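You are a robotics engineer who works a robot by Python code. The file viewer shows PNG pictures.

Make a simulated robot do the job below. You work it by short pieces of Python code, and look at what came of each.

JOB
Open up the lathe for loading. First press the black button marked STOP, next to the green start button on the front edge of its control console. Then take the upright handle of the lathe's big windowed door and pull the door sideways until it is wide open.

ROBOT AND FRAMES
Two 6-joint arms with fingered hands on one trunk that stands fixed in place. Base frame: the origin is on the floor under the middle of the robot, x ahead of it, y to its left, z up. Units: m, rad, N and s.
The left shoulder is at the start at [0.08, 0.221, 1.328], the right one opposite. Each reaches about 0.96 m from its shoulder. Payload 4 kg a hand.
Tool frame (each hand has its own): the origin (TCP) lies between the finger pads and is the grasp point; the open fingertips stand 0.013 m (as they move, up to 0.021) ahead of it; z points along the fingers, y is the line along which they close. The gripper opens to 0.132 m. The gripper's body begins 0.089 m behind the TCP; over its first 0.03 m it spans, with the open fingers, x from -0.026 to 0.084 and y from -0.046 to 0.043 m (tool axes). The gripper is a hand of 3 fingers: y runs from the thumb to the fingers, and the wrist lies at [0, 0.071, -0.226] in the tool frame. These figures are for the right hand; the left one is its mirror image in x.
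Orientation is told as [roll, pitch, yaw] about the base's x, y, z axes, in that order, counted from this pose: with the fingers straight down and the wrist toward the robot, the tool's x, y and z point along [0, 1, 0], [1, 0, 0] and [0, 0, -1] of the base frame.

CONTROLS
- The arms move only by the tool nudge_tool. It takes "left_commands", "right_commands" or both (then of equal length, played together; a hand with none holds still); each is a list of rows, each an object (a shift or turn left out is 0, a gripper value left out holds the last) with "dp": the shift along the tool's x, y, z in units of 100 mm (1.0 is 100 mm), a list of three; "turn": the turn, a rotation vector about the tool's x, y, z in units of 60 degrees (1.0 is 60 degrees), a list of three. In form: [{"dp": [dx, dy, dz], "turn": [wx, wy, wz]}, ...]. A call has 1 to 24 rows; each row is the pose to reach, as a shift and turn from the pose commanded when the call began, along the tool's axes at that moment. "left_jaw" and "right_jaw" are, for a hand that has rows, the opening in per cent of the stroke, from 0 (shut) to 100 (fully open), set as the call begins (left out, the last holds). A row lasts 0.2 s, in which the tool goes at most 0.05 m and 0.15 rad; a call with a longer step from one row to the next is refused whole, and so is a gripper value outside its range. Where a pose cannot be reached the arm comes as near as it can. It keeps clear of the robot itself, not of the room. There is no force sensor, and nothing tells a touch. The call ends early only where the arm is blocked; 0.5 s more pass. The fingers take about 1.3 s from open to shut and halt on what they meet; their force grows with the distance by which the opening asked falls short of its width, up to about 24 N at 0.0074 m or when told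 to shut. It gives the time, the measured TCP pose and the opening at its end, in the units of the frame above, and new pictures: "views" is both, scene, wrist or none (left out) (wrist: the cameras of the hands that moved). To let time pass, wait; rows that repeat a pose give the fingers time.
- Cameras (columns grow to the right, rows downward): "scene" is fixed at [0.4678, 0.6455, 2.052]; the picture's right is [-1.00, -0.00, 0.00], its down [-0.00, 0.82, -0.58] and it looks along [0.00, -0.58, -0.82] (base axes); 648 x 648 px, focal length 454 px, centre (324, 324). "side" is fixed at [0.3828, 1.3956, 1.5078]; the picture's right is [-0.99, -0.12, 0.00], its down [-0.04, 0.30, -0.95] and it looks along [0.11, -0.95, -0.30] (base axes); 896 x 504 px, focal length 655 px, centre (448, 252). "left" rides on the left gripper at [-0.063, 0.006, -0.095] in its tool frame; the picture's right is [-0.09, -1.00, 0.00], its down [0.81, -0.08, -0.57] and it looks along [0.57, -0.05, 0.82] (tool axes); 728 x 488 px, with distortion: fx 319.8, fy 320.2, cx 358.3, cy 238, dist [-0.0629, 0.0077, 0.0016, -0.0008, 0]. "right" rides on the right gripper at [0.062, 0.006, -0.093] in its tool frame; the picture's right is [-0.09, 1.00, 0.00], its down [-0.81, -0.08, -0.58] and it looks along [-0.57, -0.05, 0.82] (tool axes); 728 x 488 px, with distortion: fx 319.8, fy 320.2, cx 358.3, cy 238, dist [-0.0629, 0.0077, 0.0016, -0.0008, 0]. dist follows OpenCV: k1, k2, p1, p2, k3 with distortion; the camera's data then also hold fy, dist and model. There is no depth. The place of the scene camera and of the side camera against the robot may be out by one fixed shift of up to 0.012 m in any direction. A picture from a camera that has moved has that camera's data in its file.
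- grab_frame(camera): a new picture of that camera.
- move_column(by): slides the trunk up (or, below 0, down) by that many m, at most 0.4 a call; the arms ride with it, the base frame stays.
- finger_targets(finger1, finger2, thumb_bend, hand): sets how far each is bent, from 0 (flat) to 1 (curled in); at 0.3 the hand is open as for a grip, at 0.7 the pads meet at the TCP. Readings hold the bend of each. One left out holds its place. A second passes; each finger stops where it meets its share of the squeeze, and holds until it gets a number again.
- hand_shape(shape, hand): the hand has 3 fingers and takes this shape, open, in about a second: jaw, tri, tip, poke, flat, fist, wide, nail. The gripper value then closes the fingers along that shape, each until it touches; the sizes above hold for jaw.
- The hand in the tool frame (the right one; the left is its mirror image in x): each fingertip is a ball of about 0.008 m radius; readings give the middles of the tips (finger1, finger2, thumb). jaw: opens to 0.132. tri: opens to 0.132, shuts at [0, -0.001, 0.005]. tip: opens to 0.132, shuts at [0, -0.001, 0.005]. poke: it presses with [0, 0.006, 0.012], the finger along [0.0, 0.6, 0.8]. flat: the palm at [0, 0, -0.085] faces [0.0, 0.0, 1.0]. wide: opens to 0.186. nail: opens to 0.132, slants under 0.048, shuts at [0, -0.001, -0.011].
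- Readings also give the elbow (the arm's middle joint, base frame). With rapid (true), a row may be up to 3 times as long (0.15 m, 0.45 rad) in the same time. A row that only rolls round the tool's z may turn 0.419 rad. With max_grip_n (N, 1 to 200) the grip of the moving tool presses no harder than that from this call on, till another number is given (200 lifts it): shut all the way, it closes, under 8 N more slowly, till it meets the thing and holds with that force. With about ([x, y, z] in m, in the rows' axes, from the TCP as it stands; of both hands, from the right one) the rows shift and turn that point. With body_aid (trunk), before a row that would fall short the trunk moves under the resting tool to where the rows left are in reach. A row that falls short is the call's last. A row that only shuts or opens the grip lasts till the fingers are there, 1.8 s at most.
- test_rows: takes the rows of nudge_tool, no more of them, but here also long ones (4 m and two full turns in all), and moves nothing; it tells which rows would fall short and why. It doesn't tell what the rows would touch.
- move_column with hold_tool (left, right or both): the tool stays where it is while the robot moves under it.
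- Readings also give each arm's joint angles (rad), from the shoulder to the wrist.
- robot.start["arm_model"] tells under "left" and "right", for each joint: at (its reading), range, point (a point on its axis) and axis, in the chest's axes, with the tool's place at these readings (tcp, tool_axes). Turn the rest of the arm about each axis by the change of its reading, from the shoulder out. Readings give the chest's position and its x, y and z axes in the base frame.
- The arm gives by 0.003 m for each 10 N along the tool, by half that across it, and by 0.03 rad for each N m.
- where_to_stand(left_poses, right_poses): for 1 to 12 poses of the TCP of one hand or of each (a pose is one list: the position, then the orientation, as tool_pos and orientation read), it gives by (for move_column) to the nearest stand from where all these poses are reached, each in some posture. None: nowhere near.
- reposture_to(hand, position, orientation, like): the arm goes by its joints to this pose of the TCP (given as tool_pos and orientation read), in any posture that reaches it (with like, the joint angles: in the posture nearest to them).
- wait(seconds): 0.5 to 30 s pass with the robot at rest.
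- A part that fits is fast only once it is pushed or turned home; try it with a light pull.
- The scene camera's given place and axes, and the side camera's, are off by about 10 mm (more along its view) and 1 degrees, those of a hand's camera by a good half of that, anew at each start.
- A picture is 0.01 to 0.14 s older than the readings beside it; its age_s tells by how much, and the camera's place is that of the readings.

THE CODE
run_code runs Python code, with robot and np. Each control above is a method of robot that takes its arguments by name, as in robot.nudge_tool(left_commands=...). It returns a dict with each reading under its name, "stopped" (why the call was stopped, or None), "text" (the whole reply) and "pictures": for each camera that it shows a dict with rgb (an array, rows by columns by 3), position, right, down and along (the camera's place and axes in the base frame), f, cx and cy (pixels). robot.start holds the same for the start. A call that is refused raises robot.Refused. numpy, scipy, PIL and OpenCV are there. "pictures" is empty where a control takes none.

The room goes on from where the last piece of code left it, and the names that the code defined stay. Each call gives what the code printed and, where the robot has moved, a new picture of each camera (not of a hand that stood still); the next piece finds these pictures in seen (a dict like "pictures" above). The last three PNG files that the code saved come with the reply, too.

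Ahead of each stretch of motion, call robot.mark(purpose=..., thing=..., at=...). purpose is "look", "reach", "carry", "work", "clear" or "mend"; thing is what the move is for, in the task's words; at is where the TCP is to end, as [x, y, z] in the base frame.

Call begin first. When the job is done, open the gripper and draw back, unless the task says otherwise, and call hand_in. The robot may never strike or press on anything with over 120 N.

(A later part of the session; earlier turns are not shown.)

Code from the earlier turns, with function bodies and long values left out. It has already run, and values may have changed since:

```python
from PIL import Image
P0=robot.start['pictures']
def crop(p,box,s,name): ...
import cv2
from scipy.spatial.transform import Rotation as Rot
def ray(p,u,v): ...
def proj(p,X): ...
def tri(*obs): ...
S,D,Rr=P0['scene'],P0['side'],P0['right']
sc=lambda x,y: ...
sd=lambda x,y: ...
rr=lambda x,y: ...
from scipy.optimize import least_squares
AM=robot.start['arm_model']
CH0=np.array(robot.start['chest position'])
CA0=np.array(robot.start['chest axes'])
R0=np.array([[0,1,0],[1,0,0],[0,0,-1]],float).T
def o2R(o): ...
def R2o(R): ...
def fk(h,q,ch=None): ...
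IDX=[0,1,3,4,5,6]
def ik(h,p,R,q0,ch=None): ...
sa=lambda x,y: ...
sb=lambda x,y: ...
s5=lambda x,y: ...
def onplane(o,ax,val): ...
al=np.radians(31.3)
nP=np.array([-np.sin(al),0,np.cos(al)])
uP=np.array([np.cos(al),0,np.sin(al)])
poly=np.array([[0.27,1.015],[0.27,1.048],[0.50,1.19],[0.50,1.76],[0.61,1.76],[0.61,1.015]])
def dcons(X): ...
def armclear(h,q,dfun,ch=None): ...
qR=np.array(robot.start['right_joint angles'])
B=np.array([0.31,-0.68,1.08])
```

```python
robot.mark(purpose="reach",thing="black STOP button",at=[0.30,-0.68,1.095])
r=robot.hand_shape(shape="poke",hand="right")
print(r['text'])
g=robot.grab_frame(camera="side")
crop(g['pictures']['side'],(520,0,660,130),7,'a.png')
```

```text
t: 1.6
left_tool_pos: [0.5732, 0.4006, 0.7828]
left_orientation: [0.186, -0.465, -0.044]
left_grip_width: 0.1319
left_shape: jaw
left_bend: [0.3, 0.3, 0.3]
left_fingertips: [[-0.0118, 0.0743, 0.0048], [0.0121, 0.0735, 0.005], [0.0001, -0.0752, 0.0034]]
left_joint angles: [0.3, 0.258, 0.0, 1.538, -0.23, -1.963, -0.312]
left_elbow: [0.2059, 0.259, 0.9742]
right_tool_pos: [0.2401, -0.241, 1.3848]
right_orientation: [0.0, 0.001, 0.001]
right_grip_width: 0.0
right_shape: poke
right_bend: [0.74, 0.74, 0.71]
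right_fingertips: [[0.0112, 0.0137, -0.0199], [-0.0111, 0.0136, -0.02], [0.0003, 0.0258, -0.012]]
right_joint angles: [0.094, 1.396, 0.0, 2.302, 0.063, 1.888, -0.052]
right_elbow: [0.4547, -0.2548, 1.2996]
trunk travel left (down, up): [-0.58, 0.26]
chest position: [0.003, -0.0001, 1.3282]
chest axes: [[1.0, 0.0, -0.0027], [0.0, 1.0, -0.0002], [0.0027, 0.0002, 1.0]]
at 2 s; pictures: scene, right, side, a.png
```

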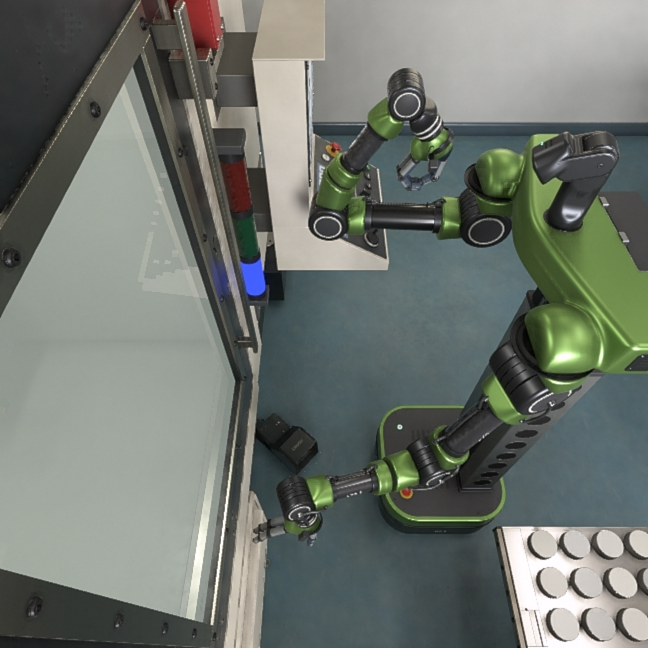

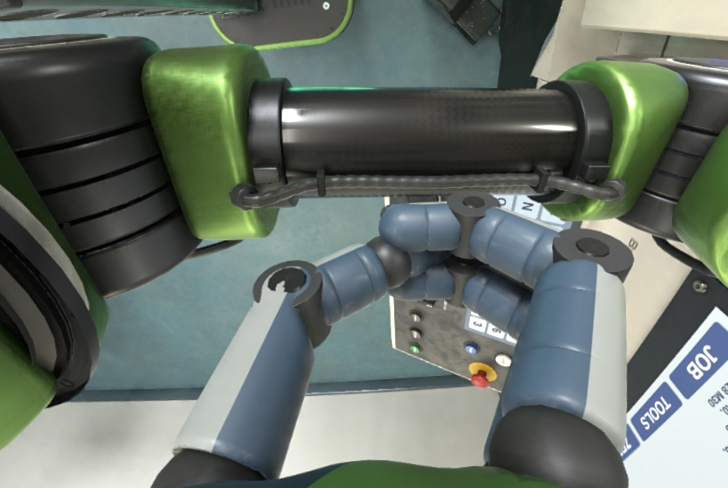

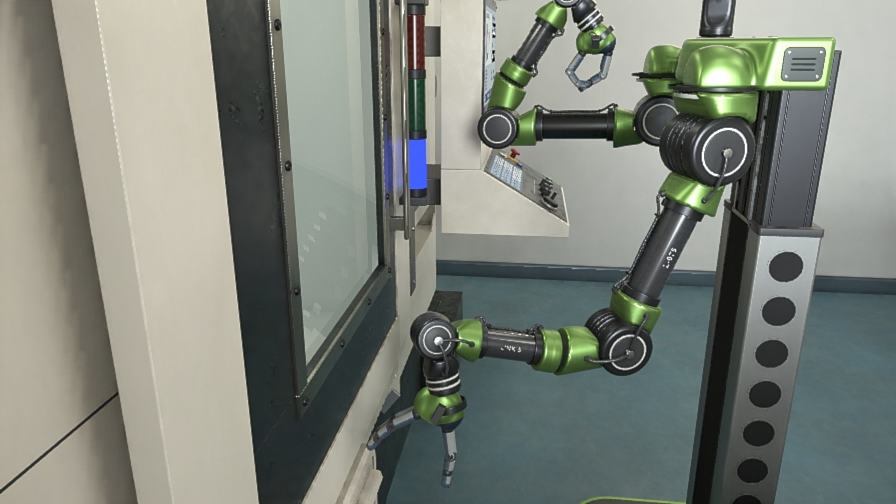

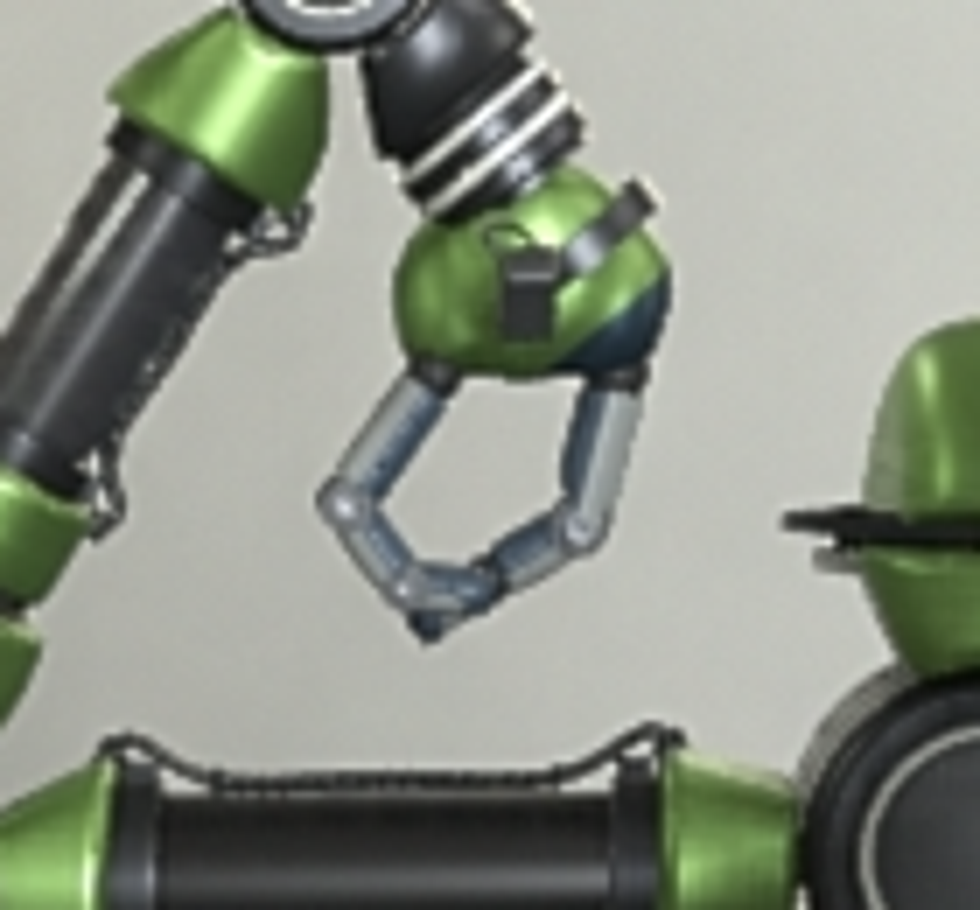

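```python
g=robot.grab_frame(camera="right")
print(g['text'])
crop(g['pictures']['right'],(230,150,650,420),2.5,'a.png')
crop(seen['scene'],(385,120,465,200),10,'b.png')
```

```text
taken
at 2 s; pictures: a.png, b.png
```

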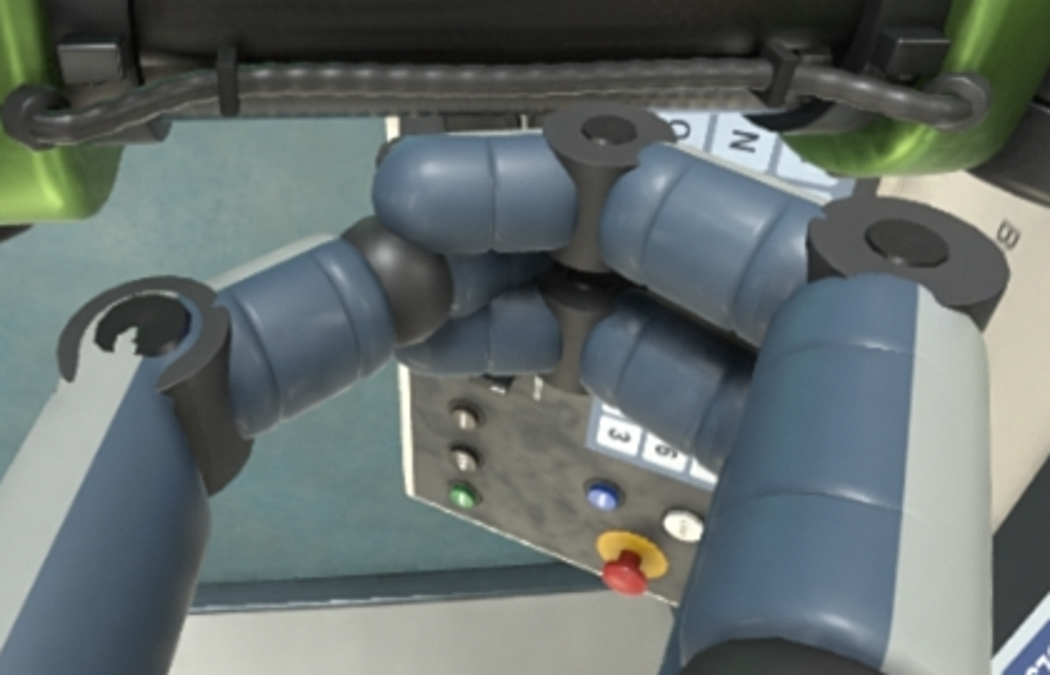

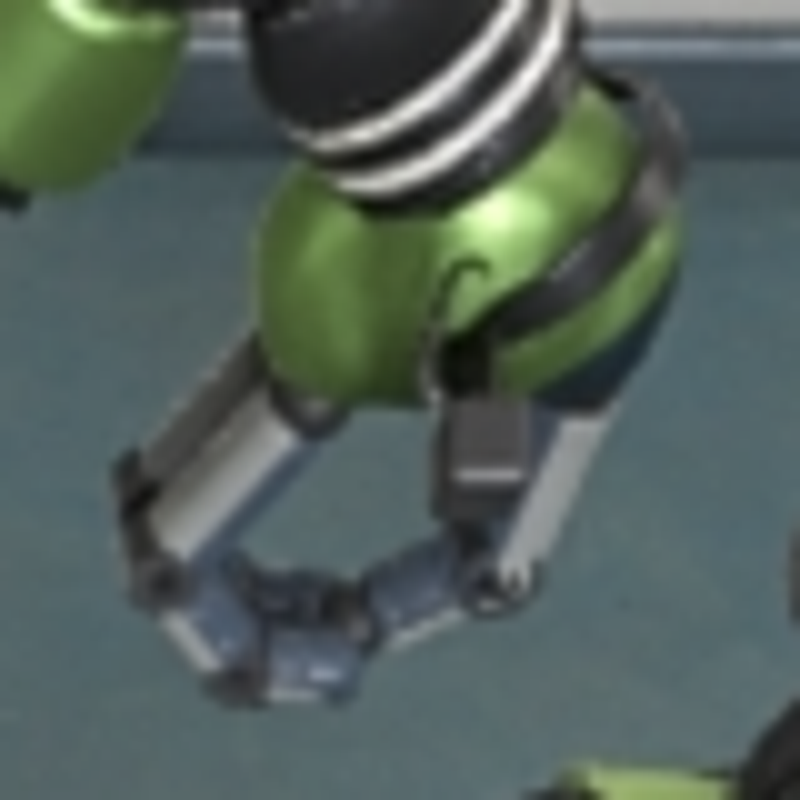

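```python
r=robot.wait(seconds=1.0)
for k in ['right_bend','right_fingertips','right_grip_width','right_tool_pos','right_orientation','right_joint angles']: print(k,r[k])
g=robot.grab_frame(camera="side")
crop(g['pictures']['side'],(550,20,630,110),10,'a.png')
```

```text
right_bend [0.74, 0.74, 0.77]
right_fingertips [[0.0115, 0.0153, -0.0221], [-0.0121, 0.0147, -0.0221], [0.0, 0.0263, -0.0144]]
right_grip_width 0.0
right_tool_pos [0.2401, -0.241, 1.3847]
right_orientation [0.0, 0.001, 0.001]
right_joint angles [0.094, 1.396, 0.0, 2.302, 0.063, 1.888, -0.052]
at 3 s; pictures: scene, side, a.png
```

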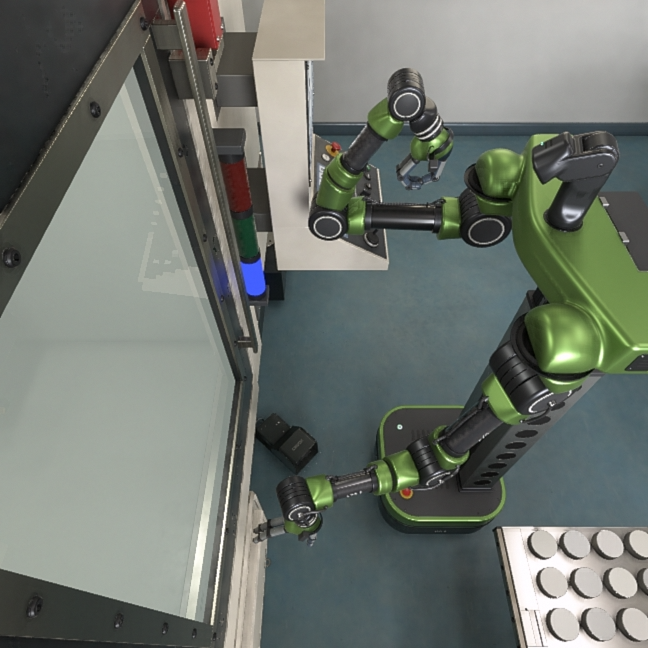

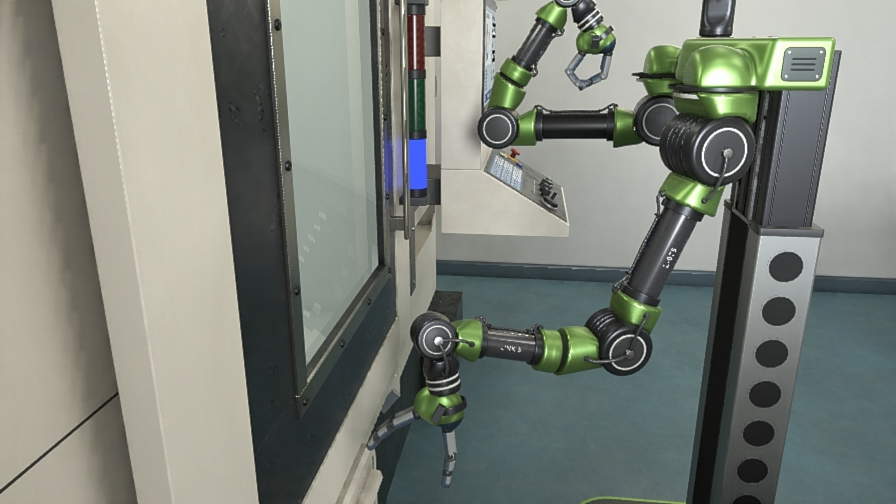

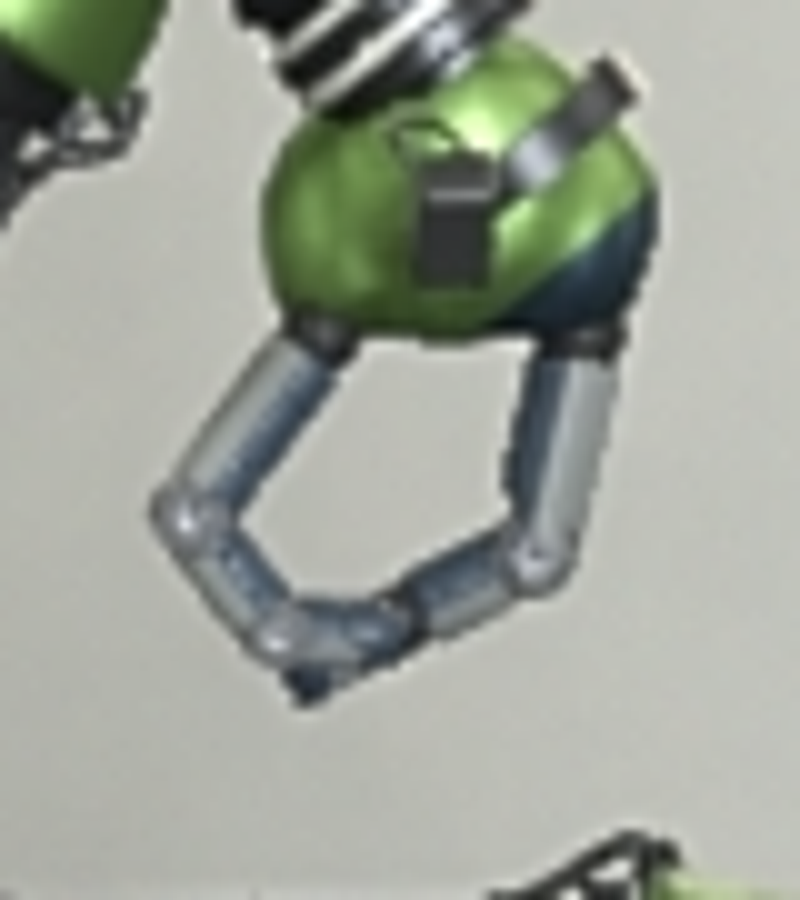

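```python
qR=np.array(r['right_joint angles'])
def Rpress(yaw,tx,ty):
    # tool z along -normal, leaned by tx (about base y) and ty (about the slope line), then rolled by yaw
    Rb=Rot.from_rotvec(nP*np.radians(yaw)).as_matrix()@o2R([0,-al,0])
    return Rot.from_rotvec(uP*np.radians(ty)).as_matrix()@Rot.from_rotvec(np.array([0,1,0])*np.radians(tx)).as_matrix()@Rb
res=[]
rgR=np.array(AM['right']['range'])
for dz in [0,0.12,0.24]:
  ch=CH0+[0,0,dz]
  for yaw in range(-180,180,30):
    for tx,ty in [(0,0),(-15,0),(0,-15),(-12,-12)]:
      R=Rpress(yaw,tx,ty);p=B.copy()
      for seed in [[1.1,0.5,0,2,2.4,1.7,1],[1.1,0.5,0,2,-2.4,1.7,-1],[1.1,0.5,0,2,-2.4,1.7,2.5],[1.1,0.5,0,2,2.4,1.7,-2.5]]:
        q,e=ik('right',p,R,seed,ch)
        if e<1e-3:
            mg=np.min(np.minimum(q-rgR[:,0],rgR[:,1]-q)[IDX])
            c=armclear('right',q,dcons,ch)
            res.append((dz,yaw,tx,ty,q.round(2),round(mg,2),min(c.values()),round(np.abs(q-qR).sum(),2)));break
for x in res:
    if x[5]>0.1: print(*x)
```

```text
0 -180 0 0 [ 1.46  0.47  0.    1.93 -1.88  1.73 -0.75] 0.27 0.071 5.45
0 -180 -15 0 [ 1.53  0.38  0.    1.89 -1.65  1.58 -0.87] 0.34 0.067 5.7
0 -180 0 -15 [ 1.43  0.34  0.    2.12 -2.03  1.6  -0.86] 0.41 0.067 5.77
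0 -180 -12 -12 [ 1.51  0.3   0.    2.05 -1.78  1.51 -0.96] 0.36 0.066 5.9
0 -150 -15 0 [ 1.52  0.47  0.    1.77 -1.5   1.87 -1.29] 0.14 0.067 5.7
0 -150 0 -15 [ 1.43  0.43  0.    2.02 -1.86  1.89 -1.26] 0.12 0.067 5.72
0 -150 -12 -12 [ 1.5   0.39  0.    1.94 -1.65  1.81 -1.36] 0.2 0.066 5.88
0 60 -15 0 [ 1.34  0.41  0.    2.13  0.21 -1.86 -2.01] 0.15 0.061 8.25
0 60 -12 -12 [ 1.27  0.32  0.    2.26 -0.   -1.73 -2.  ] 0.27 0.06 7.93
0 90 -15 0 [ 1.4   0.33  0.    2.16 -2.69  1.55  0.71] 0.17 0.067 6.35
0 90 0 -15 [ 1.21  0.29  0.    2.3  -0.01 -1.53 -2.49] 0.27 0.058 8.16
0 90 -12 -12 [ 1.33  0.23  0.    2.28  0.25 -1.41 -2.45] 0.28 0.066 8.29
0 120 0 0 [ 1.36  0.39  0.    2.14 -2.57  1.58  0.17] 0.3 0.066 5.61
0 120 -15 0 [ 1.46  0.29  0.    2.12 -2.33  1.37  0.19] 0.4 0.067 5.8
0 120 -12 -12 [ 1.41  0.2   0.    2.25 -2.49  1.23  0.13] 0.32 0.066 5.97
0 150 0 0 [ 1.43  0.41  0.    2.05 -2.18  1.58 -0.3 ] 0.43 0.071 5.38
0 150 -15 0 [ 1.51  0.31  0.    2.02 -1.94  1.39 -0.38] 0.36 0.067 5.61
0 150 0 -15 [ 1.38  0.27  0.    2.22 -2.34  1.39 -0.4 ] 0.34 0.067 5.74
0 150 -12 -12 [ 1.47  0.22  0.    2.16 -2.07  1.28 -0.47] 0.39 0.066 5.85
0.12 -180 0 0 [ 1.46  0.3   0.    1.79 -1.91  1.63 -1.05] 0.37 0.071 6.2
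0.12 -180 -15 0 [ 1.53  0.24  0.    1.71 -1.65  1.56 -1.19] 0.34 0.067 6.36
0.12 -180 0 -15 [ 1.43  0.15  0.    1.97 -2.01  1.45 -1.17] 0.44 0.067 6.55
0.12 -180 -12 -12 [ 1.51  0.14  0.    1.86 -1.75  1.44 -1.29] 0.36 0.066 6.61
0.12 -150 -15 0 [ 1.52  0.34  0.    1.59  1.55 -1.88  1.53] 0.13 0.067 10.03
0.12 -150 0 -15 [ 1.43  0.25  0.    1.88 -1.95  1.78 -1.57] 0.23 0.067 6.54
0.12 -150 -12 -12 [ 1.5   0.24  0.    1.77 -1.72  1.77 -1.69] 0.23 0.066 6.64
0.12 30 -15 0 [ 1.32  0.29  0.    1.94  0.09 -1.87 -1.66] 0.14 0.067 8.08
0.12 30 -12 -12 [ 1.24  0.19  0.    2.07 -0.09 -1.74 -1.58] 0.26 0.066 7.9
0.12 60 0 0 [ 1.22  0.27  0.    2.   -0.07 -1.68 -2.13] 0.33 0.066 8.33
0.12 60 -15 0 [ 1.34  0.2   0.    2.01  0.2  -1.53 -2.08] 0.48 0.067 8.32
0.12 60 -12 -12 [ 1.27  0.09  0.    2.12 -0.   -1.37 -2.  ] 0.44 0.066 7.93
0.12 90 -15 0 [ 1.4   0.13  0.    2.02 -2.66  1.24  0.55] 0.2 0.067 6.83
0.12 90 0 -15 [ 1.21  0.06  0.    2.16 -0.02 -1.15 -2.49] 0.41 0.067 8.15
0.12 120 0 0 [ 1.36  0.18  0.    2.01 -2.54  1.3  -0.01] 0.32 0.071 6.01
0.12 120 -15 0 [ 1.46  0.12  0.    1.95 -2.24  1.14 -0.09] 0.4 0.067 6.09
0.12 120 0 -15 [ 1.3   0.03  0.    2.13 -2.7   1.02 -0.02] 0.16 0.067 6.41
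0.12 120 -12 -12 [ 1.41  0.01  0.    2.06 -2.36  0.95 -0.14] 0.46 0.066 6.39
0.12 150 0 0 [ 1.43  0.22  0.    1.92 -2.16  1.39 -0.57] 0.44 0.071 6.14
0.12 150 -15 0 [ 1.51  0.16  0.    1.84 -1.86  1.28 -0.7 ] 0.36 0.067 6.3
0.12 150 0 -15 [ 1.38  0.07  0.    2.06 -2.26  1.15 -0.68] 0.49 0.067 6.54
0.12 150 -12 -12 [ 1.47  0.06  0.    1.97 -1.94  1.13 -0.81] 0.39 0.066 6.58
0.24 -180 0 0 [ 1.46  0.22  0.    1.54 -1.91  1.52 -1.36] 0.41 0.071 6.95
0.24 -180 -15 0 [ 1.53  0.21  0.    1.4   1.5  -1.53  1.61] 0.34 0.067 10.05
0.24 -180 0 -15 [ 1.43  0.06  0.    1.71 -1.95  1.31 -1.49] 0.44 0.067 7.29
0.24 -180 -12 -12 [ 1.51  0.09  0.    1.57  1.45 -1.39  1.5 ] 0.36 0.066 9.66
0.24 -150 0 0 [ 1.45  0.32  0.    1.41 -1.92  1.84 -1.79] 0.17 0.071 7.08
0.24 -150 -15 0 [ 1.52  0.31  0.    1.27  1.44 -1.85  1.18] 0.16 0.067 9.89
0.24 -150 0 -15 [ 1.43  0.16  0.    1.63 -1.99  1.65 -1.88] 0.36 0.067 7.37
0.24 -150 -12 -12 [ 1.5   0.19  0.    1.49  1.36 -1.71  1.11] 0.29 0.066 9.5
0.24 30 0 0 [ 1.2   0.23  0.    1.72 -0.19 -1.67 -1.67] 0.34 0.071 8.29
0.24 30 -15 0 [ 1.32  0.17  0.    1.73  0.08 -1.54 -1.69] 0.47 0.067 8.11
0.24 30 -12 -12 [ 1.25  0.06  0.    1.85 -0.09 -1.4  -1.55] 0.61 0.066 7.87
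0.24 60 0 0 [ 1.22  0.14  0.    1.8  -0.08 -1.34 -2.11] 0.64 0.071 8.31
0.24 60 -15 0 [ 1.34  0.09  0.    1.78  0.21 -1.19 -2.15] 0.52 0.067 8.41
0.24 60 -12 -12 [ 1.27 -0.02  0.    1.88 -0.   -1.01 -2.  ] 0.6 0.066 7.92
0.24 90 -15 0 [ 1.4   0.04  0.    1.76 -2.57  0.94  0.35] 0.29 0.067 7.19
0.24 90 0 -15 [ 1.21 -0.06  0.    1.91 -0.02 -0.79 -2.48] 0.52 0.067 8.15
0.24 120 0 0 [ 1.36  0.08  0.    1.77 -2.45  1.02 -0.24] 0.41 0.071 6.69
0.24 120 -15 0 [ 1.46  0.05  0.    1.68 -2.07  0.95 -0.42] 0.4 0.067 6.79
0.24 120 0 -15 [ 1.3  -0.07  0.    1.87 -2.54  0.7  -0.25] 0.32 0.067 7.09
0.24 120 -12 -12 [ 1.41 -0.06  0.    1.78 -2.11  0.73 -0.52] 0.46 0.066 7.09
0.24 150 0 0 [ 1.43  0.13  0.    1.67 -2.08  1.21 -0.87] 0.44 0.071 6.87
0.24 150 -15 0 [ 1.51  0.11  0.    1.54  1.4  -1.2   2.09] 0.36 0.067 10.02
0.24 150 0 -15 [ 1.38 -0.02  0.    1.8  -2.09  0.95 -1.01] 0.49 0.067 7.26
0.24 150 -12 -12 [ 1.47  0.    0.    1.68  1.38 -1.03  1.95] 0.4 0.066 9.63
at 3 s; pictures: none, as the robot has not moved
```

```python
def cropg(p,box,s,name,step=10,pts=()):
    from PIL import ImageDraw
    im=Image.fromarray(np.array(p['rgb']).astype(np.uint8)).crop(box)
    im=im.resize((int(im.width*s),int(im.height*s)),Image.BICUBIC)
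    d=ImageDraw.Draw(im)
    for x in range((box[0]//step+1)*step,box[2],step):
        X=(x-box[0]+.5)*s; d.line([X,0,X,6],fill='yellow'); d.text((X+2,6),str(x),fill='yellow')
    for y in range((box[1]//step+1)*step,box[3],step):
        Y=(y-box[1]+.5)*s; d.line([0,Y,6,Y],fill='yellow'); d.text((8,Y-5),str(y),fill='yellow')
    for u,v in pts:
        X,Y=(u-box[0]+.5)*s,(v-box[1]+.5)*s; d.line([X-5,Y,X+5,Y],fill='red'); d.line([X,Y-5,X,Y+5],fill='red')
    if name: im.save(name)
    return im
def lm(h):
    st=robot.start
    a,b,pts,ax=fk(h,st[h+'_joint angles'])
    R=o2R(st[h+'_orientation']);p=np.array(st[h+'_tool_pos'])
    return [p+R@np.array(t) for t in st[h+'_fingertips']]+[p+R@np.array([0,0.0707,-0.2257]),np.array(st[h+'_elbow']),pts[1]]
L=lm('left')+lm('right')
cropg(S,(300,50,530,260),4.5,'a.png',20,[proj(S,x) for x in L])
cropg(S,(240,380,560,560),3.5,'b.png',20,[proj(S,x) for x in L])
cropg(D,(350,0,770,500),2.4,'c.png',20,[proj(D,x) for x in L])
```

```text
at 3 s; pictures: a.png, b.png, c.png
```

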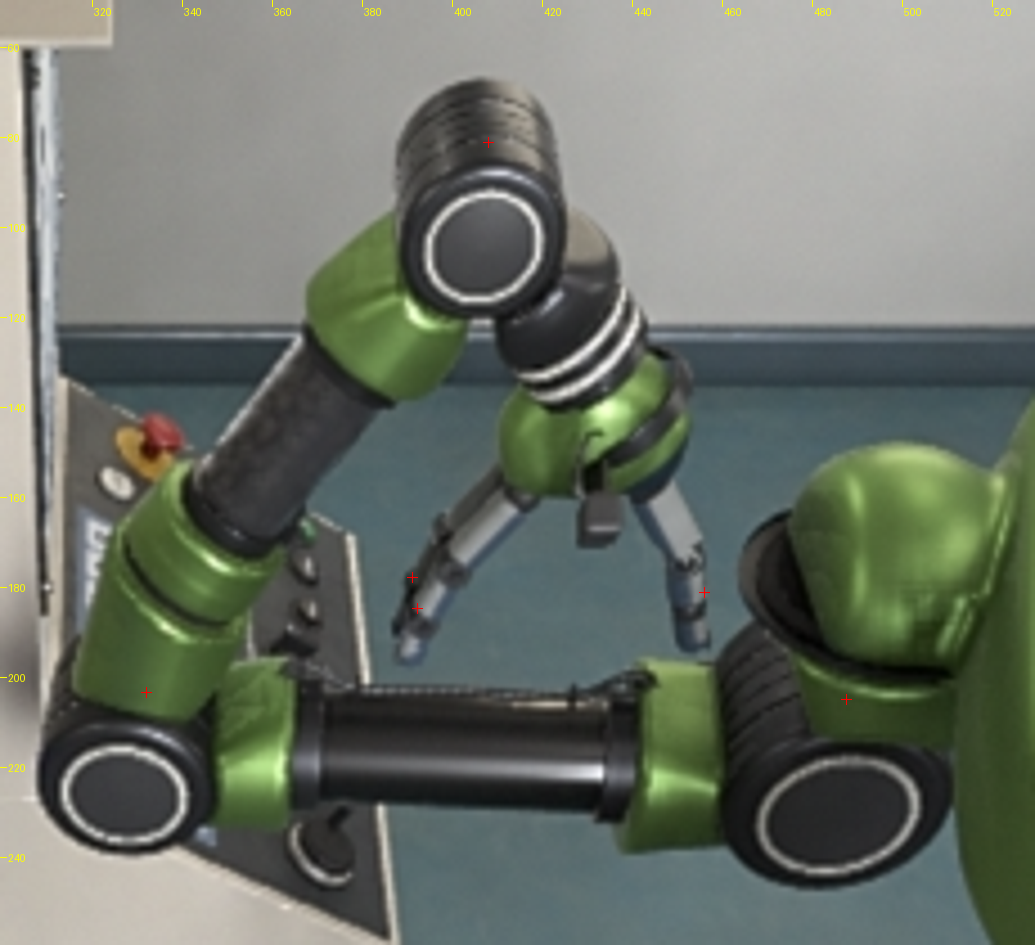

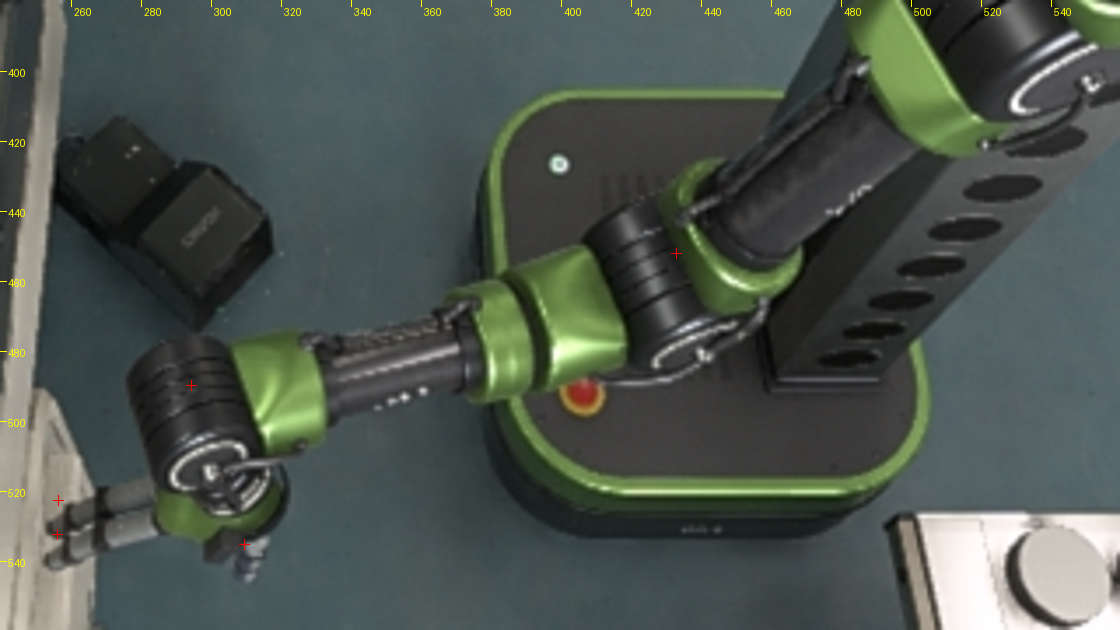

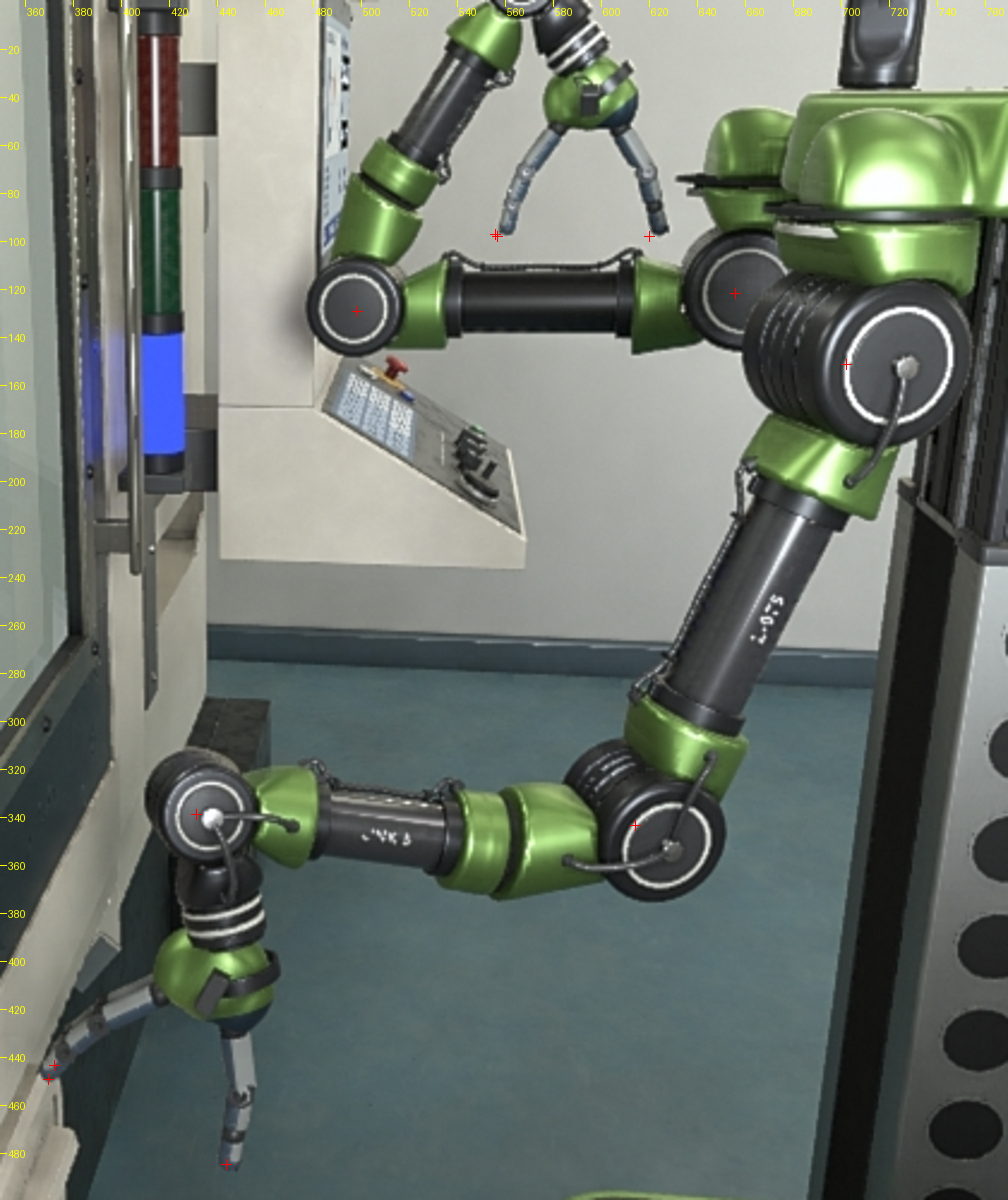

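```python
def adj(p,x):
    R=Rot.from_rotvec(x[:3]).as_matrix(); q=dict(p)
    for k in ['right','down','along']: q[k]=R@np.array(p[k])
    q['position']=np.array(p['position'])+x[3:6]; return q
LL,LR=lm('left'),lm('right')
axL=fk('left',robot.start['left_joint angles'])[3];axR=fk('right',robot.start['right_joint angles'])[3]
A_=lambda X,Y:(300+X/4.5-.5,50+Y/4.5-.5); B_=lambda X,Y:(240+X/3.5-.5,380+Y/3.5-.5); C_=lambda X,Y:(350+X/2.4-.5,Y/2.4-.5)
def robobs(w):
    return [(0,LR[0],A_(410,650)),(0,LR[2],A_(692,637)),(0,LR[3]-axR[5]*w[0],A_(484,246)),(0,LR[4]-axR[3]*w[1],A_(125,796)),(0,LR[5]-axR[1]*w[2],A_(839,815)),
    (0,LL[0],B_(57,524)),(0,LL[1],B_(55,558)),(0,LL[2],B_(247,570)),(0,LL[3]-axL[5]*w[0],B_(208,466)),(0,LL[4]-axL[3]*w[1],B_(697,346)),
    (1,LR[0],C_(506,228)),(1,LR[2],C_(659,228)),(1,LR[4]-axR[3]*w[1],C_(353,309)),(1,LL[1],C_(52,1068)),(1,LL[2],C_(229,1162)),(1,LL[3]-axL[5]*w[0],C_(208,815)),(1,LL[4]-axL[3]*w[1],C_(667,847)),(1,LL[5]-axL[1]*w[2],C_(901,365))]
com={'estop':[sc(617,437),sd(465,455),rr(480,845)],'green':[sc(715,503),sd(567,538),rr(218,714)],'cfar':[sc(747,508),sd(608,563),rr(135,713)],
'white':[(S,290+252/7-.5,120+260/7-.5),(D,470+268/8-.5,130+198/8-.5),rr(575,760)],
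'b2':[(S,290+545/7-.5,120+392/7-.5),rr(224,654)],'b3':[(S,290+550/7-.5,120+460/7-.5),rr(224,589)],
'cnt':[sc(776,785),sd(627,674)],'cnb':[sc(773,808),sd(626,710)],'cbb':[sc(443,809),sd(246,698)],'cst':[sc(537,683),sd(362,510)],
'hb':[sc(376,1055),sd(139,714)],'blue':[sc(380,885),sd(175,568)],
's1':[sa(736,234),sb(628,271)],'s2':[sa(714,440),sb(568,366)],'s3':[sa(681,692),sb(488,491)],'s4':[sa(644,1010),sb(376,665)],'s5':[sa(583,999),sb(351,334)],'s6':[sa(495,985),(D,288,166)],'s7':[sa(356,962),(D,278,25)],'broot':[sa(718,125),sb(632,130)]}
names=list(com); X0=np.array([tri(*com[n])[0] for n in names])
cid=lambda p: 0 if p is S else 1 if p is D else 2
def f(x):
    cams=[adj(S,x[:6]),adj(D,x[6:12]),adj(Rr,x[12:18])];w=x[18:21];X=x[21:].reshape(-1,3)
    e=[x[0:3]/0.012,x[3:6]/0.01,x[6:9]/0.012,x[9:12]/0.01,x[12:15]/0.007,x[15:18]/0.004,(w-0.05)/0.03]
    for c,P,uv in robobs(w): e.append((proj(cams[c],P)-uv)/1.0)
    for n,P in zip(names,X):
        for o in com[n]: e.append((proj(cams[cid(o[0])],P)-o[1:])/0.8)
    return np.concatenate(e)
s=least_squares(f,np.r_[np.zeros(18),.05,.05,.05,X0.ravel()])
print(s.cost,s.x[:21].round(4)); print(np.abs(s.fun).max())
XS,XD,XR=s.x[:6],s.x[6:12],s.x[12:18]
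PT=dict(zip(names,s.x[21:].reshape(-1,3)))
for n in names: print(n,PT[n])
```

```text
23.816579469727916 [-0.0046  0.0012 -0.005   0.0011 -0.0072  0.016   0.0027  0.0022  0.0059
 -0.0029 -0.0058 -0.006  -0.0081 -0.0057 -0.002   0.0014  0.0005  0.0068
  0.0366  0.0487  0.0565]
2.2216070103959282
estop [ 0.4271 -0.7788  1.1513]
green [ 0.3109 -0.7809  1.0636]
cfar [ 0.266  -0.8231  1.0284]
white [ 0.4617 -0.7128  1.1512]
b2 [ 0.3136 -0.7292  1.0648]
b3 [ 0.3136 -0.683   1.0605]
cnt [ 0.2662 -0.3503  1.0271]
cnb [ 0.2654 -0.3487  0.9936]
cbb [ 0.6148 -0.3488  0.9918]
cst [ 0.51   -0.3464  1.1714]
hb [0.6441 0.0183 1.0841]
blue [ 0.6381 -0.0993  1.1689]
s1 [0.6749 0.0598 1.0211]
s2 [0.6743 0.2451 1.0214]
s3 [0.6757 0.4303 1.022 ]
s4 [0.6759 0.617  1.0228]
s5 [0.6767 0.6155 1.1869]
s6 [0.6764 0.6147 1.3529]
s7 [0.6765 0.6137 1.5183]
broot [0.6814 0.0071 1.1135]
at 3 s; pictures: none, as the robot has not moved
```

```python
poly=np.array([[0.265,0.992],[0.265,1.03],[0.50,1.172],[0.50,1.76],[0.615,1.76],[0.615,0.992]])
def dcons(X):
    d=-cv2.pointPolygonTest((poly*1000).astype(np.float32),(float(X[0]*1000),float(X[2]*1000)),True)/1000
    dy=max(X[1]+0.34,-0.83-X[1])
    if d<0 and dy<0: return max(d,dy)
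    return float(np.hypot(max(d,0),max(dy,0)))
B=np.array([0.313,-0.729,1.064])
def rows_from(p0,R0_,poses):
    return [{"dp":(R0_.T@(p-p0)/0.1).round(5).tolist(),"turn":(Rot.from_matrix(R0_.T@R).as_rotvec()/(np.pi/3)).round(5).tolist()} for p,R in poses]
def resample(dense,dmax=0.045,amax=0.135,ease=True):
    c=[0]
    for (p,R),(p2,R2) in zip(dense[:-1],dense[1:]):
        c.append(c[-1]+max(np.linalg.norm(p2-p)/dmax,Rot.from_matrix(R.T@R2).magnitude()/amax))
    c=np.array(c);T=c[-1]
    if ease and T>2:
        n=int(np.ceil(T+1.0)); w=np.ones(n);w[0]=w[-1]=0.5
    else:
        n=max(1,int(np.ceil(T))); w=np.ones(n)
    ss=np.cumsum(w)/w.sum()*T
    out=[]
    for x in ss:
        i=min(max(np.searchsorted(c,x-1e-9),1),len(c)-1); t=(x-c[i-1])/max(c[i]-c[i-1],1e-9)
        (p,R),(p2,R2)=dense[i-1],dense[i]
        out.append((p+(p2-p)*t,R@Rot.from_rotvec(Rot.from_matrix(R.T@R2).as_rotvec()*t).as_matrix()))
    return out
def sm(t,a=0,b=1):
    t=np.clip((t-a)/(b-a),0,1); return t*t*(3-2*t)
pR0=np.array(r['right_tool_pos']);RR0=o2R(r['right_orientation'])
for yaw,tx,ty in [(150,0,0),(165,0,0),(180,0,0),(180,0,-10),(195,0,-10)]:
    RH=Rpress(yaw,tx,ty); pH=B+nP*0.10
    qH,e=ik('right',pH,RH,[1.43,0.41,0,2.05,-2.1,1.6,-0.4])
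    qP,e2=ik('right',B,RH,qH)
    print(yaw,qH.round(2),round(e,4),qP.round(2))
    dense=[];cl=[]
    for t in np.linspace(0,1,41):
        w=np.array([1-(1-t)**1.6,t**1.5,0,t,t,t,t])
        q=qR+(qH-qR)*w
        a,b,pts,ax=fk('right',q);dense.append((a,b));cl.append(min(armclear('right',q,dcons).values()))
    print('  minclear',min(cl),np.argmin(cl),'rows',len(resample(dense)),'len',sum(np.linalg.norm(dense[i+1][0]-dense[i][0]) for i in range(40)).round(2))
    print(np.array([d[0] for d in dense[::5]]).round(2).tolist())
```

```text
150 [ 1.54  0.63  0.    1.92 -2.09  1.68 -0.26] 0.0 [ 1.44  0.48  0.    1.87 -2.17  1.52 -0.4 ]
  minclear 0.006 1 rows 29 len 0.69
[[0.24, -0.24, 1.39], [0.25, -0.24, 1.39], [0.28, -0.25, 1.4], [0.33, -0.3, 1.41], [0.37, -0.38, 1.4], [0.38, -0.49, 1.38], [0.35, -0.59, 1.33], [0.31, -0.68, 1.25], [0.26, -0.73, 1.15]]
165 [ 1.56  0.65  0.    1.86 -1.92  1.73 -0.48] 0.0 [ 1.45  0.51  0.    1.81 -2.02  1.59 -0.64]
  minclear 0.006 1 rows 27 len 0.68
[[0.24, -0.24, 1.39], [0.25, -0.24, 1.4], [0.28, -0.26, 1.41], [0.33, -0.31, 1.41], [0.36, -0.39, 1.4], [0.37, -0.49, 1.38], [0.35, -0.6, 1.33], [0.3, -0.68, 1.25], [0.26, -0.73, 1.15]]
180 [ 1.56  0.68  0.    1.79 -1.78  1.82 -0.7 ] 0.0 [ 1.46  0.54  0.    1.73 -1.89  1.7  -0.87]
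  minclear 0.006 1 rows 26 len 0.68
[[0.24, -0.24, 1.39], [0.25, -0.24, 1.4], [0.29, -0.26, 1.41], [0.33, -0.32, 1.41], [0.36, -0.4, 1.4], [0.36, -0.5, 1.38], [0.34, -0.6, 1.33], [0.3, -0.68, 1.25], [0.26, -0.73, 1.15]]
180 [ 1.56  0.61  0.    1.94 -1.87  1.75 -0.76] 0.0 [ 1.45  0.46  0.    1.88 -1.98  1.61 -0.93]
  minclear 0.006 1 rows 26 len 0.69
[[0.24, -0.24, 1.39], [0.25, -0.24, 1.39], [0.29, -0.26, 1.4], [0.33, -0.31, 1.41], [0.37, -0.39, 1.4], [0.37, -0.49, 1.37], [0.35, -0.6, 1.32], [0.31, -0.68, 1.25], [0.26, -0.73, 1.15]]
195 [ 1.56  0.65  0.    1.87 -1.77  1.87 -0.96] 0.0 [ 1.45  0.5   0.    1.82 -1.89  1.75 -1.14]
  minclear 0.006 1 rows 25 len 0.68
[[0.24, -0.24, 1.39], [0.25, -0.24, 1.39], [0.29, -0.26, 1.4], [0.33, -0.31, 1.41], [0.36, -0.4, 1.4], [0.37, -0.5, 1.37], [0.35, -0.6, 1.32], [0.3, -0.68, 1.25], [0.26, -0.73, 1.15]]
at 3 s; pictures: none, as the robot has not moved
```

```python
poly=np.array([[0.265,0.992],[0.265,1.03],[0.503,1.172],[0.503,1.76],[0.615,1.76],[0.615,0.992]])
def elbclear(h,q,dfun):
    a,b,pts,ax=fk(h,q); n=ax[3]; e1=np.cross(n,[0,0,1]);e1/=np.linalg.norm(e1);e2=np.cross(n,e1)
    return min(dfun(pts[3]+n*w+0.049*(np.cos(t)*e1+np.sin(t)*e2)) for w in(-.05,-.025,0,.025,.05) for t in np.linspace(0,6.28,24))
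RH=Rpress(172,0,0); pH=B+nP*0.10
qH,e=ik('right',pH,RH,[1.43,0.41,0,2.05,-2.1,1.6,-0.4]); print(qH)
for k in [1.5,1.2,1.0]:
    out=[]
    for t in np.linspace(0,1,21):
        q=qR+(qH-qR)*np.array([1-(1-t)**1.6,t**k,0,t,t,t,t])
        out.append((round(elbclear('right',q,dcons),3),min(v for kk,v in armclear('right',q,dcons).items() if kk!='elbow')))
    print(k,out)
dense=[]
off=pR0-fk('right',qR)[0]
for t in np.linspace(0,0.9,61):
    q=qR+(qH-qR)*np.array([1-(1-t)**1.6,t**1.2,0,t,t,t,t])
    a,b,_,_=fk('right',q);dense.append((a+off*(1-t),b))
ps=resample(dense,amax=0.142);print(len(ps),ps[-1][0],R2o(ps[-1][1]),q)
rows1=rows_from(pR0,RR0,ps)
def camof(p,R,h='right'):
    sgn=1 if h=='right' else -1
    st=robot.start;Rs=o2R(st[h+'_orientation']);c=dict(P0[h]);T=R@Rs.T
    for k in['right','down','along']:c[k]=T@P0[h][k]
    c['position']=p+T@(P0[h]['position']-np.array(st[h+'_tool_pos']));return c
c=camof(*ps[-1]);print([proj(c,PT[n]).round() for n in['green','b2','b3']],np.linalg.norm(c['position']-B))
print(robot.test_rows(right_commands=rows1)['text'])
```

```text
[ 1.5612  0.6643  0.      1.8282 -1.8543  1.7707 -0.5839]
1.5 [(0.03, 0.047), (0.015, 0.019), (0.016, 0.018), (0.018, 0.032), (0.035, 0.048), (0.056, 0.068), (0.079, 0.09), (0.087, 0.101), (0.089, 0.104), (0.091, 0.107), (0.093, 0.109), (0.094, 0.11), (0.094, 0.111), (0.093, 0.11), (0.093, 0.112), (0.097, 0.116), (0.104, 0.121), (0.113, 0.127), (0.122, 0.131), (0.129, 0.134), (0.133, 0.135)]
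1.2 [(0.03, 0.047), (0.016, 0.02), (0.017, 0.018), (0.02, 0.031), (0.037, 0.048), (0.058, 0.068), (0.07, 0.083), (0.071, 0.085), (0.073, 0.088), (0.075, 0.091), (0.077, 0.093), (0.078, 0.095), (0.079, 0.096), (0.079, 0.098), (0.083, 0.103), (0.091, 0.109), (0.102, 0.117), (0.112, 0.124), (0.122, 0.13), (0.129, 0.134), (0.133, 0.135)]
1.0 [(0.03, 0.047), (0.016, 0.02), (0.018, 0.017), (0.022, 0.031), (0.04, 0.048), (0.057, 0.068), (0.057, 0.07), (0.058, 0.072), (0.06, 0.075), (0.062, 0.078), (0.065, 0.081), (0.067, 0.083), (0.068, 0.085), (0.07, 0.09), (0.077, 0.097), (0.088, 0.105), (0.1, 0.114), (0.112, 0.122), (0.122, 0.129), (0.129, 0.133), (0.133, 0.135)]
24 [ 0.2938 -0.692   1.2209] [ 0.0038  0.6438 -3.0662] [ 1.5244  0.7512  0.      1.8756 -1.6625  1.7824 -0.5308]
[array([500., -50.]), array([480.,  52.]), array([471., 123.])] 0.24167274744227735
every row is in reach
right fingertips at the last pose, as now bent (base frame): [[0.267, -0.707, 1.23], [0.265, -0.683, 1.23], [0.262, -0.696, 1.217]]
at 3 s; pictures: scene, side
```

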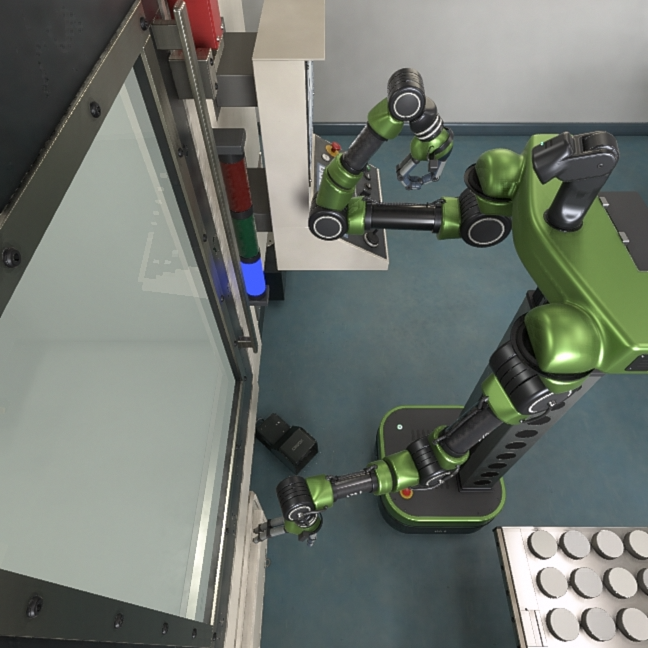

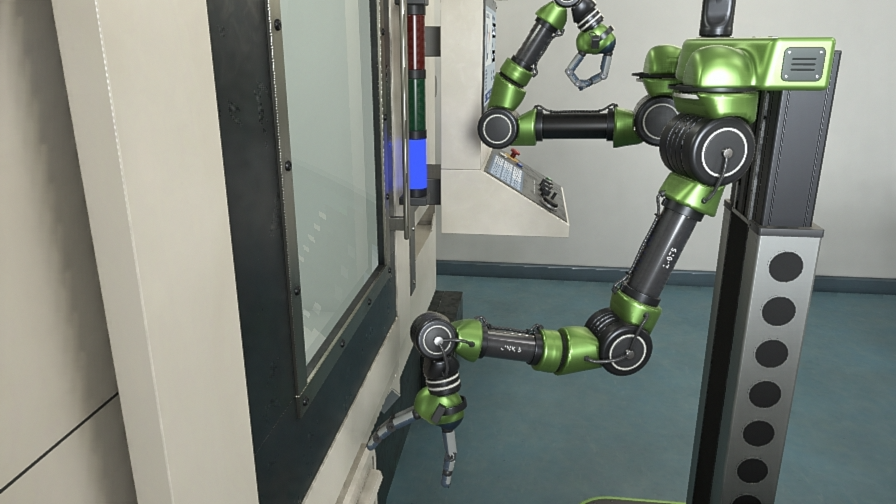

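```python
RH=Rpress(185,0,-10); pH=B+nP*0.10
qH,e=ik('right',pH,RH,[1.43,0.41,0,2.05,-2.1,1.6,-0.4]); print(qH,RH[:,2],nP)
def qpath(t):
    w0=sm(t,0,0.12)*(1-(1-t)**1.6)
    w1=0.24*np.sin(min(t/0.16,1)*np.pi/2)+0.76*(max(t-0.16,0)/0.84)**1.35
    return qR+(qH-qR)*np.array([w0,w1,0,t,t,t,t])
print([(round(elbclear('right',qpath(t),dcons),3),min(v for kk,v in armclear('right',qpath(t),dcons).items() if kk!='elbow')) for t in np.linspace(0,1,31)])
dense=[]
for t in np.linspace(0,1,81):
    a,b,_,_=fk('right',qpath(t));dense.append((a+off*(1-t),b))
ps=resample(dense,amax=0.147);print(len(ps));print(np.array([p for p,R in ps]).round(3))
rows1=rows_from(pR0,RR0,ps)
c=camof(*ps[-1]);print([proj(c,PT[n]).round() for n in['green','b2','b3']],np.linalg.norm(c['position']-B))
if len(ps)<=24: print(robot.test_rows(right_commands=rows1)['text'])
```

```text
[ 1.559   0.6181  0.      1.9154 -1.8358  1.7845 -0.8265] [ 0.5116 -0.1736 -0.8415] [-0.5195  0.      0.8545]
[(0.03, 0.047), (0.025, 0.044), (0.021, 0.026), (0.027, 0.016), (0.024, 0.027), (0.032, 0.038), (0.044, 0.05), (0.047, 0.058), (0.049, 0.062), (0.052, 0.065), (0.054, 0.068), (0.057, 0.071), (0.059, 0.074), (0.061, 0.077), (0.064, 0.079), (0.066, 0.082), (0.067, 0.084), (0.069, 0.085), (0.07, 0.086), (0.07, 0.088), (0.072, 0.092), (0.077, 0.096), (0.083, 0.102), (0.091, 0.107), (0.099, 0.113), (0.107, 0.118), (0.114, 0.123), (0.121, 0.127), (0.126, 0.13), (0.13, 0.132), (0.132, 0.133)]
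25
[[ 0.243 -0.233  1.38 ]
 [ 0.248 -0.229  1.374]
 [ 0.253 -0.234  1.371]
 [ 0.258 -0.241  1.37 ]
 [ 0.267 -0.243  1.372]
 [ 0.277 -0.248  1.376]
 [ 0.289 -0.255  1.378]
 [ 0.302 -0.266  1.381]
 [ 0.316 -0.28   1.382]
 [ 0.33  -0.297  1.383]
 [ 0.343 -0.318  1.383]
 [ 0.354 -0.342  1.381]
 [ 0.364 -0.371  1.378]
 [ 0.371 -0.402  1.373]
 [ 0.375 -0.436  1.366]
 [ 0.376 -0.472  1.356]
 [ 0.372 -0.509  1.344]
 [ 0.365 -0.548  1.328]
 [ 0.354 -0.585  1.309]
 [ 0.339 -0.62   1.287]
 [ 0.323 -0.651  1.262]
 [ 0.305 -0.679  1.234]
 [ 0.286 -0.703  1.203]
 [ 0.268 -0.722  1.168]
 [ 0.261 -0.729  1.149]]
[array([363.,  77.]), array([358., 167.]), array([362., 231.])] 0.2068952919825959
at 3 s; pictures: none, as the robot has not moved
```

```python
rows1=rows_from(pR0,RR0,ps[:24])
t=robot.test_rows(right_commands=rows1);print(t['text'])
assert 'every row is in reach' in t['text']
robot.mark(purpose="reach",thing="black STOP button",at=ps[23][0].round(3).tolist())
r=robot.nudge_tool(right_commands=rows1,right_jaw=100,views="both")
cmdR=ps[23]
print(r['stopped']);print(r['text'])
V1=r['pictures']['right'];r1=r
crop(V1,(250,0,500,280),4,'a.png')
```

```text
every row is in reach
right fingertips at the last pose, as now bent (base frame): [[0.241, -0.733, 1.181], [0.241, -0.71, 1.176], [0.236, -0.724, 1.167]]
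None
t: 8.7
left_tool_pos: [0.5737, 0.4008, 0.783]
left_orientation: [0.187, -0.466, -0.045]
left_grip_width: 0.1319
left_shape: jaw
left_bend: [0.3, 0.3, 0.3]
left_fingertips: [[-0.0118, 0.0743, 0.0048], [0.0121, 0.0735, 0.005], [0.0001, -0.0752, 0.0034]]
left_joint angles: [0.3, 0.26, 0.0, 1.532, -0.23, -1.962, -0.311]
left_elbow: [0.2058, 0.2607, 0.974]
right_tool_pos: [0.2682, -0.7213, 1.1677]
right_orientation: [0.243, 0.552, -2.993]
right_grip_width: 0.0
right_shape: poke
right_bend: [0.74, 0.74, 0.77]
right_fingertips: [[0.0115, 0.0153, -0.0221], [-0.0121, 0.0147, -0.0221], [0.0, 0.0263, -0.0144]]
right_joint angles: [1.56, 0.642, 0.0, 1.93, -1.782, 1.791, -0.803]
right_elbow: [0.083, -0.4781, 1.0502]
right joints allow a turn about the tool's z of: [1.571, -0.349]
trunk travel left (down, up): [-0.58, 0.26]
chest position: [0.0016, -0.0017, 1.3281]
chest axes: [[1.0, 0.0, -0.0015], [0.0, 1.0, 0.0011], [0.0015, -0.0011, 1.0]]
at 9 s; pictures: scene, right, side, a.png
```

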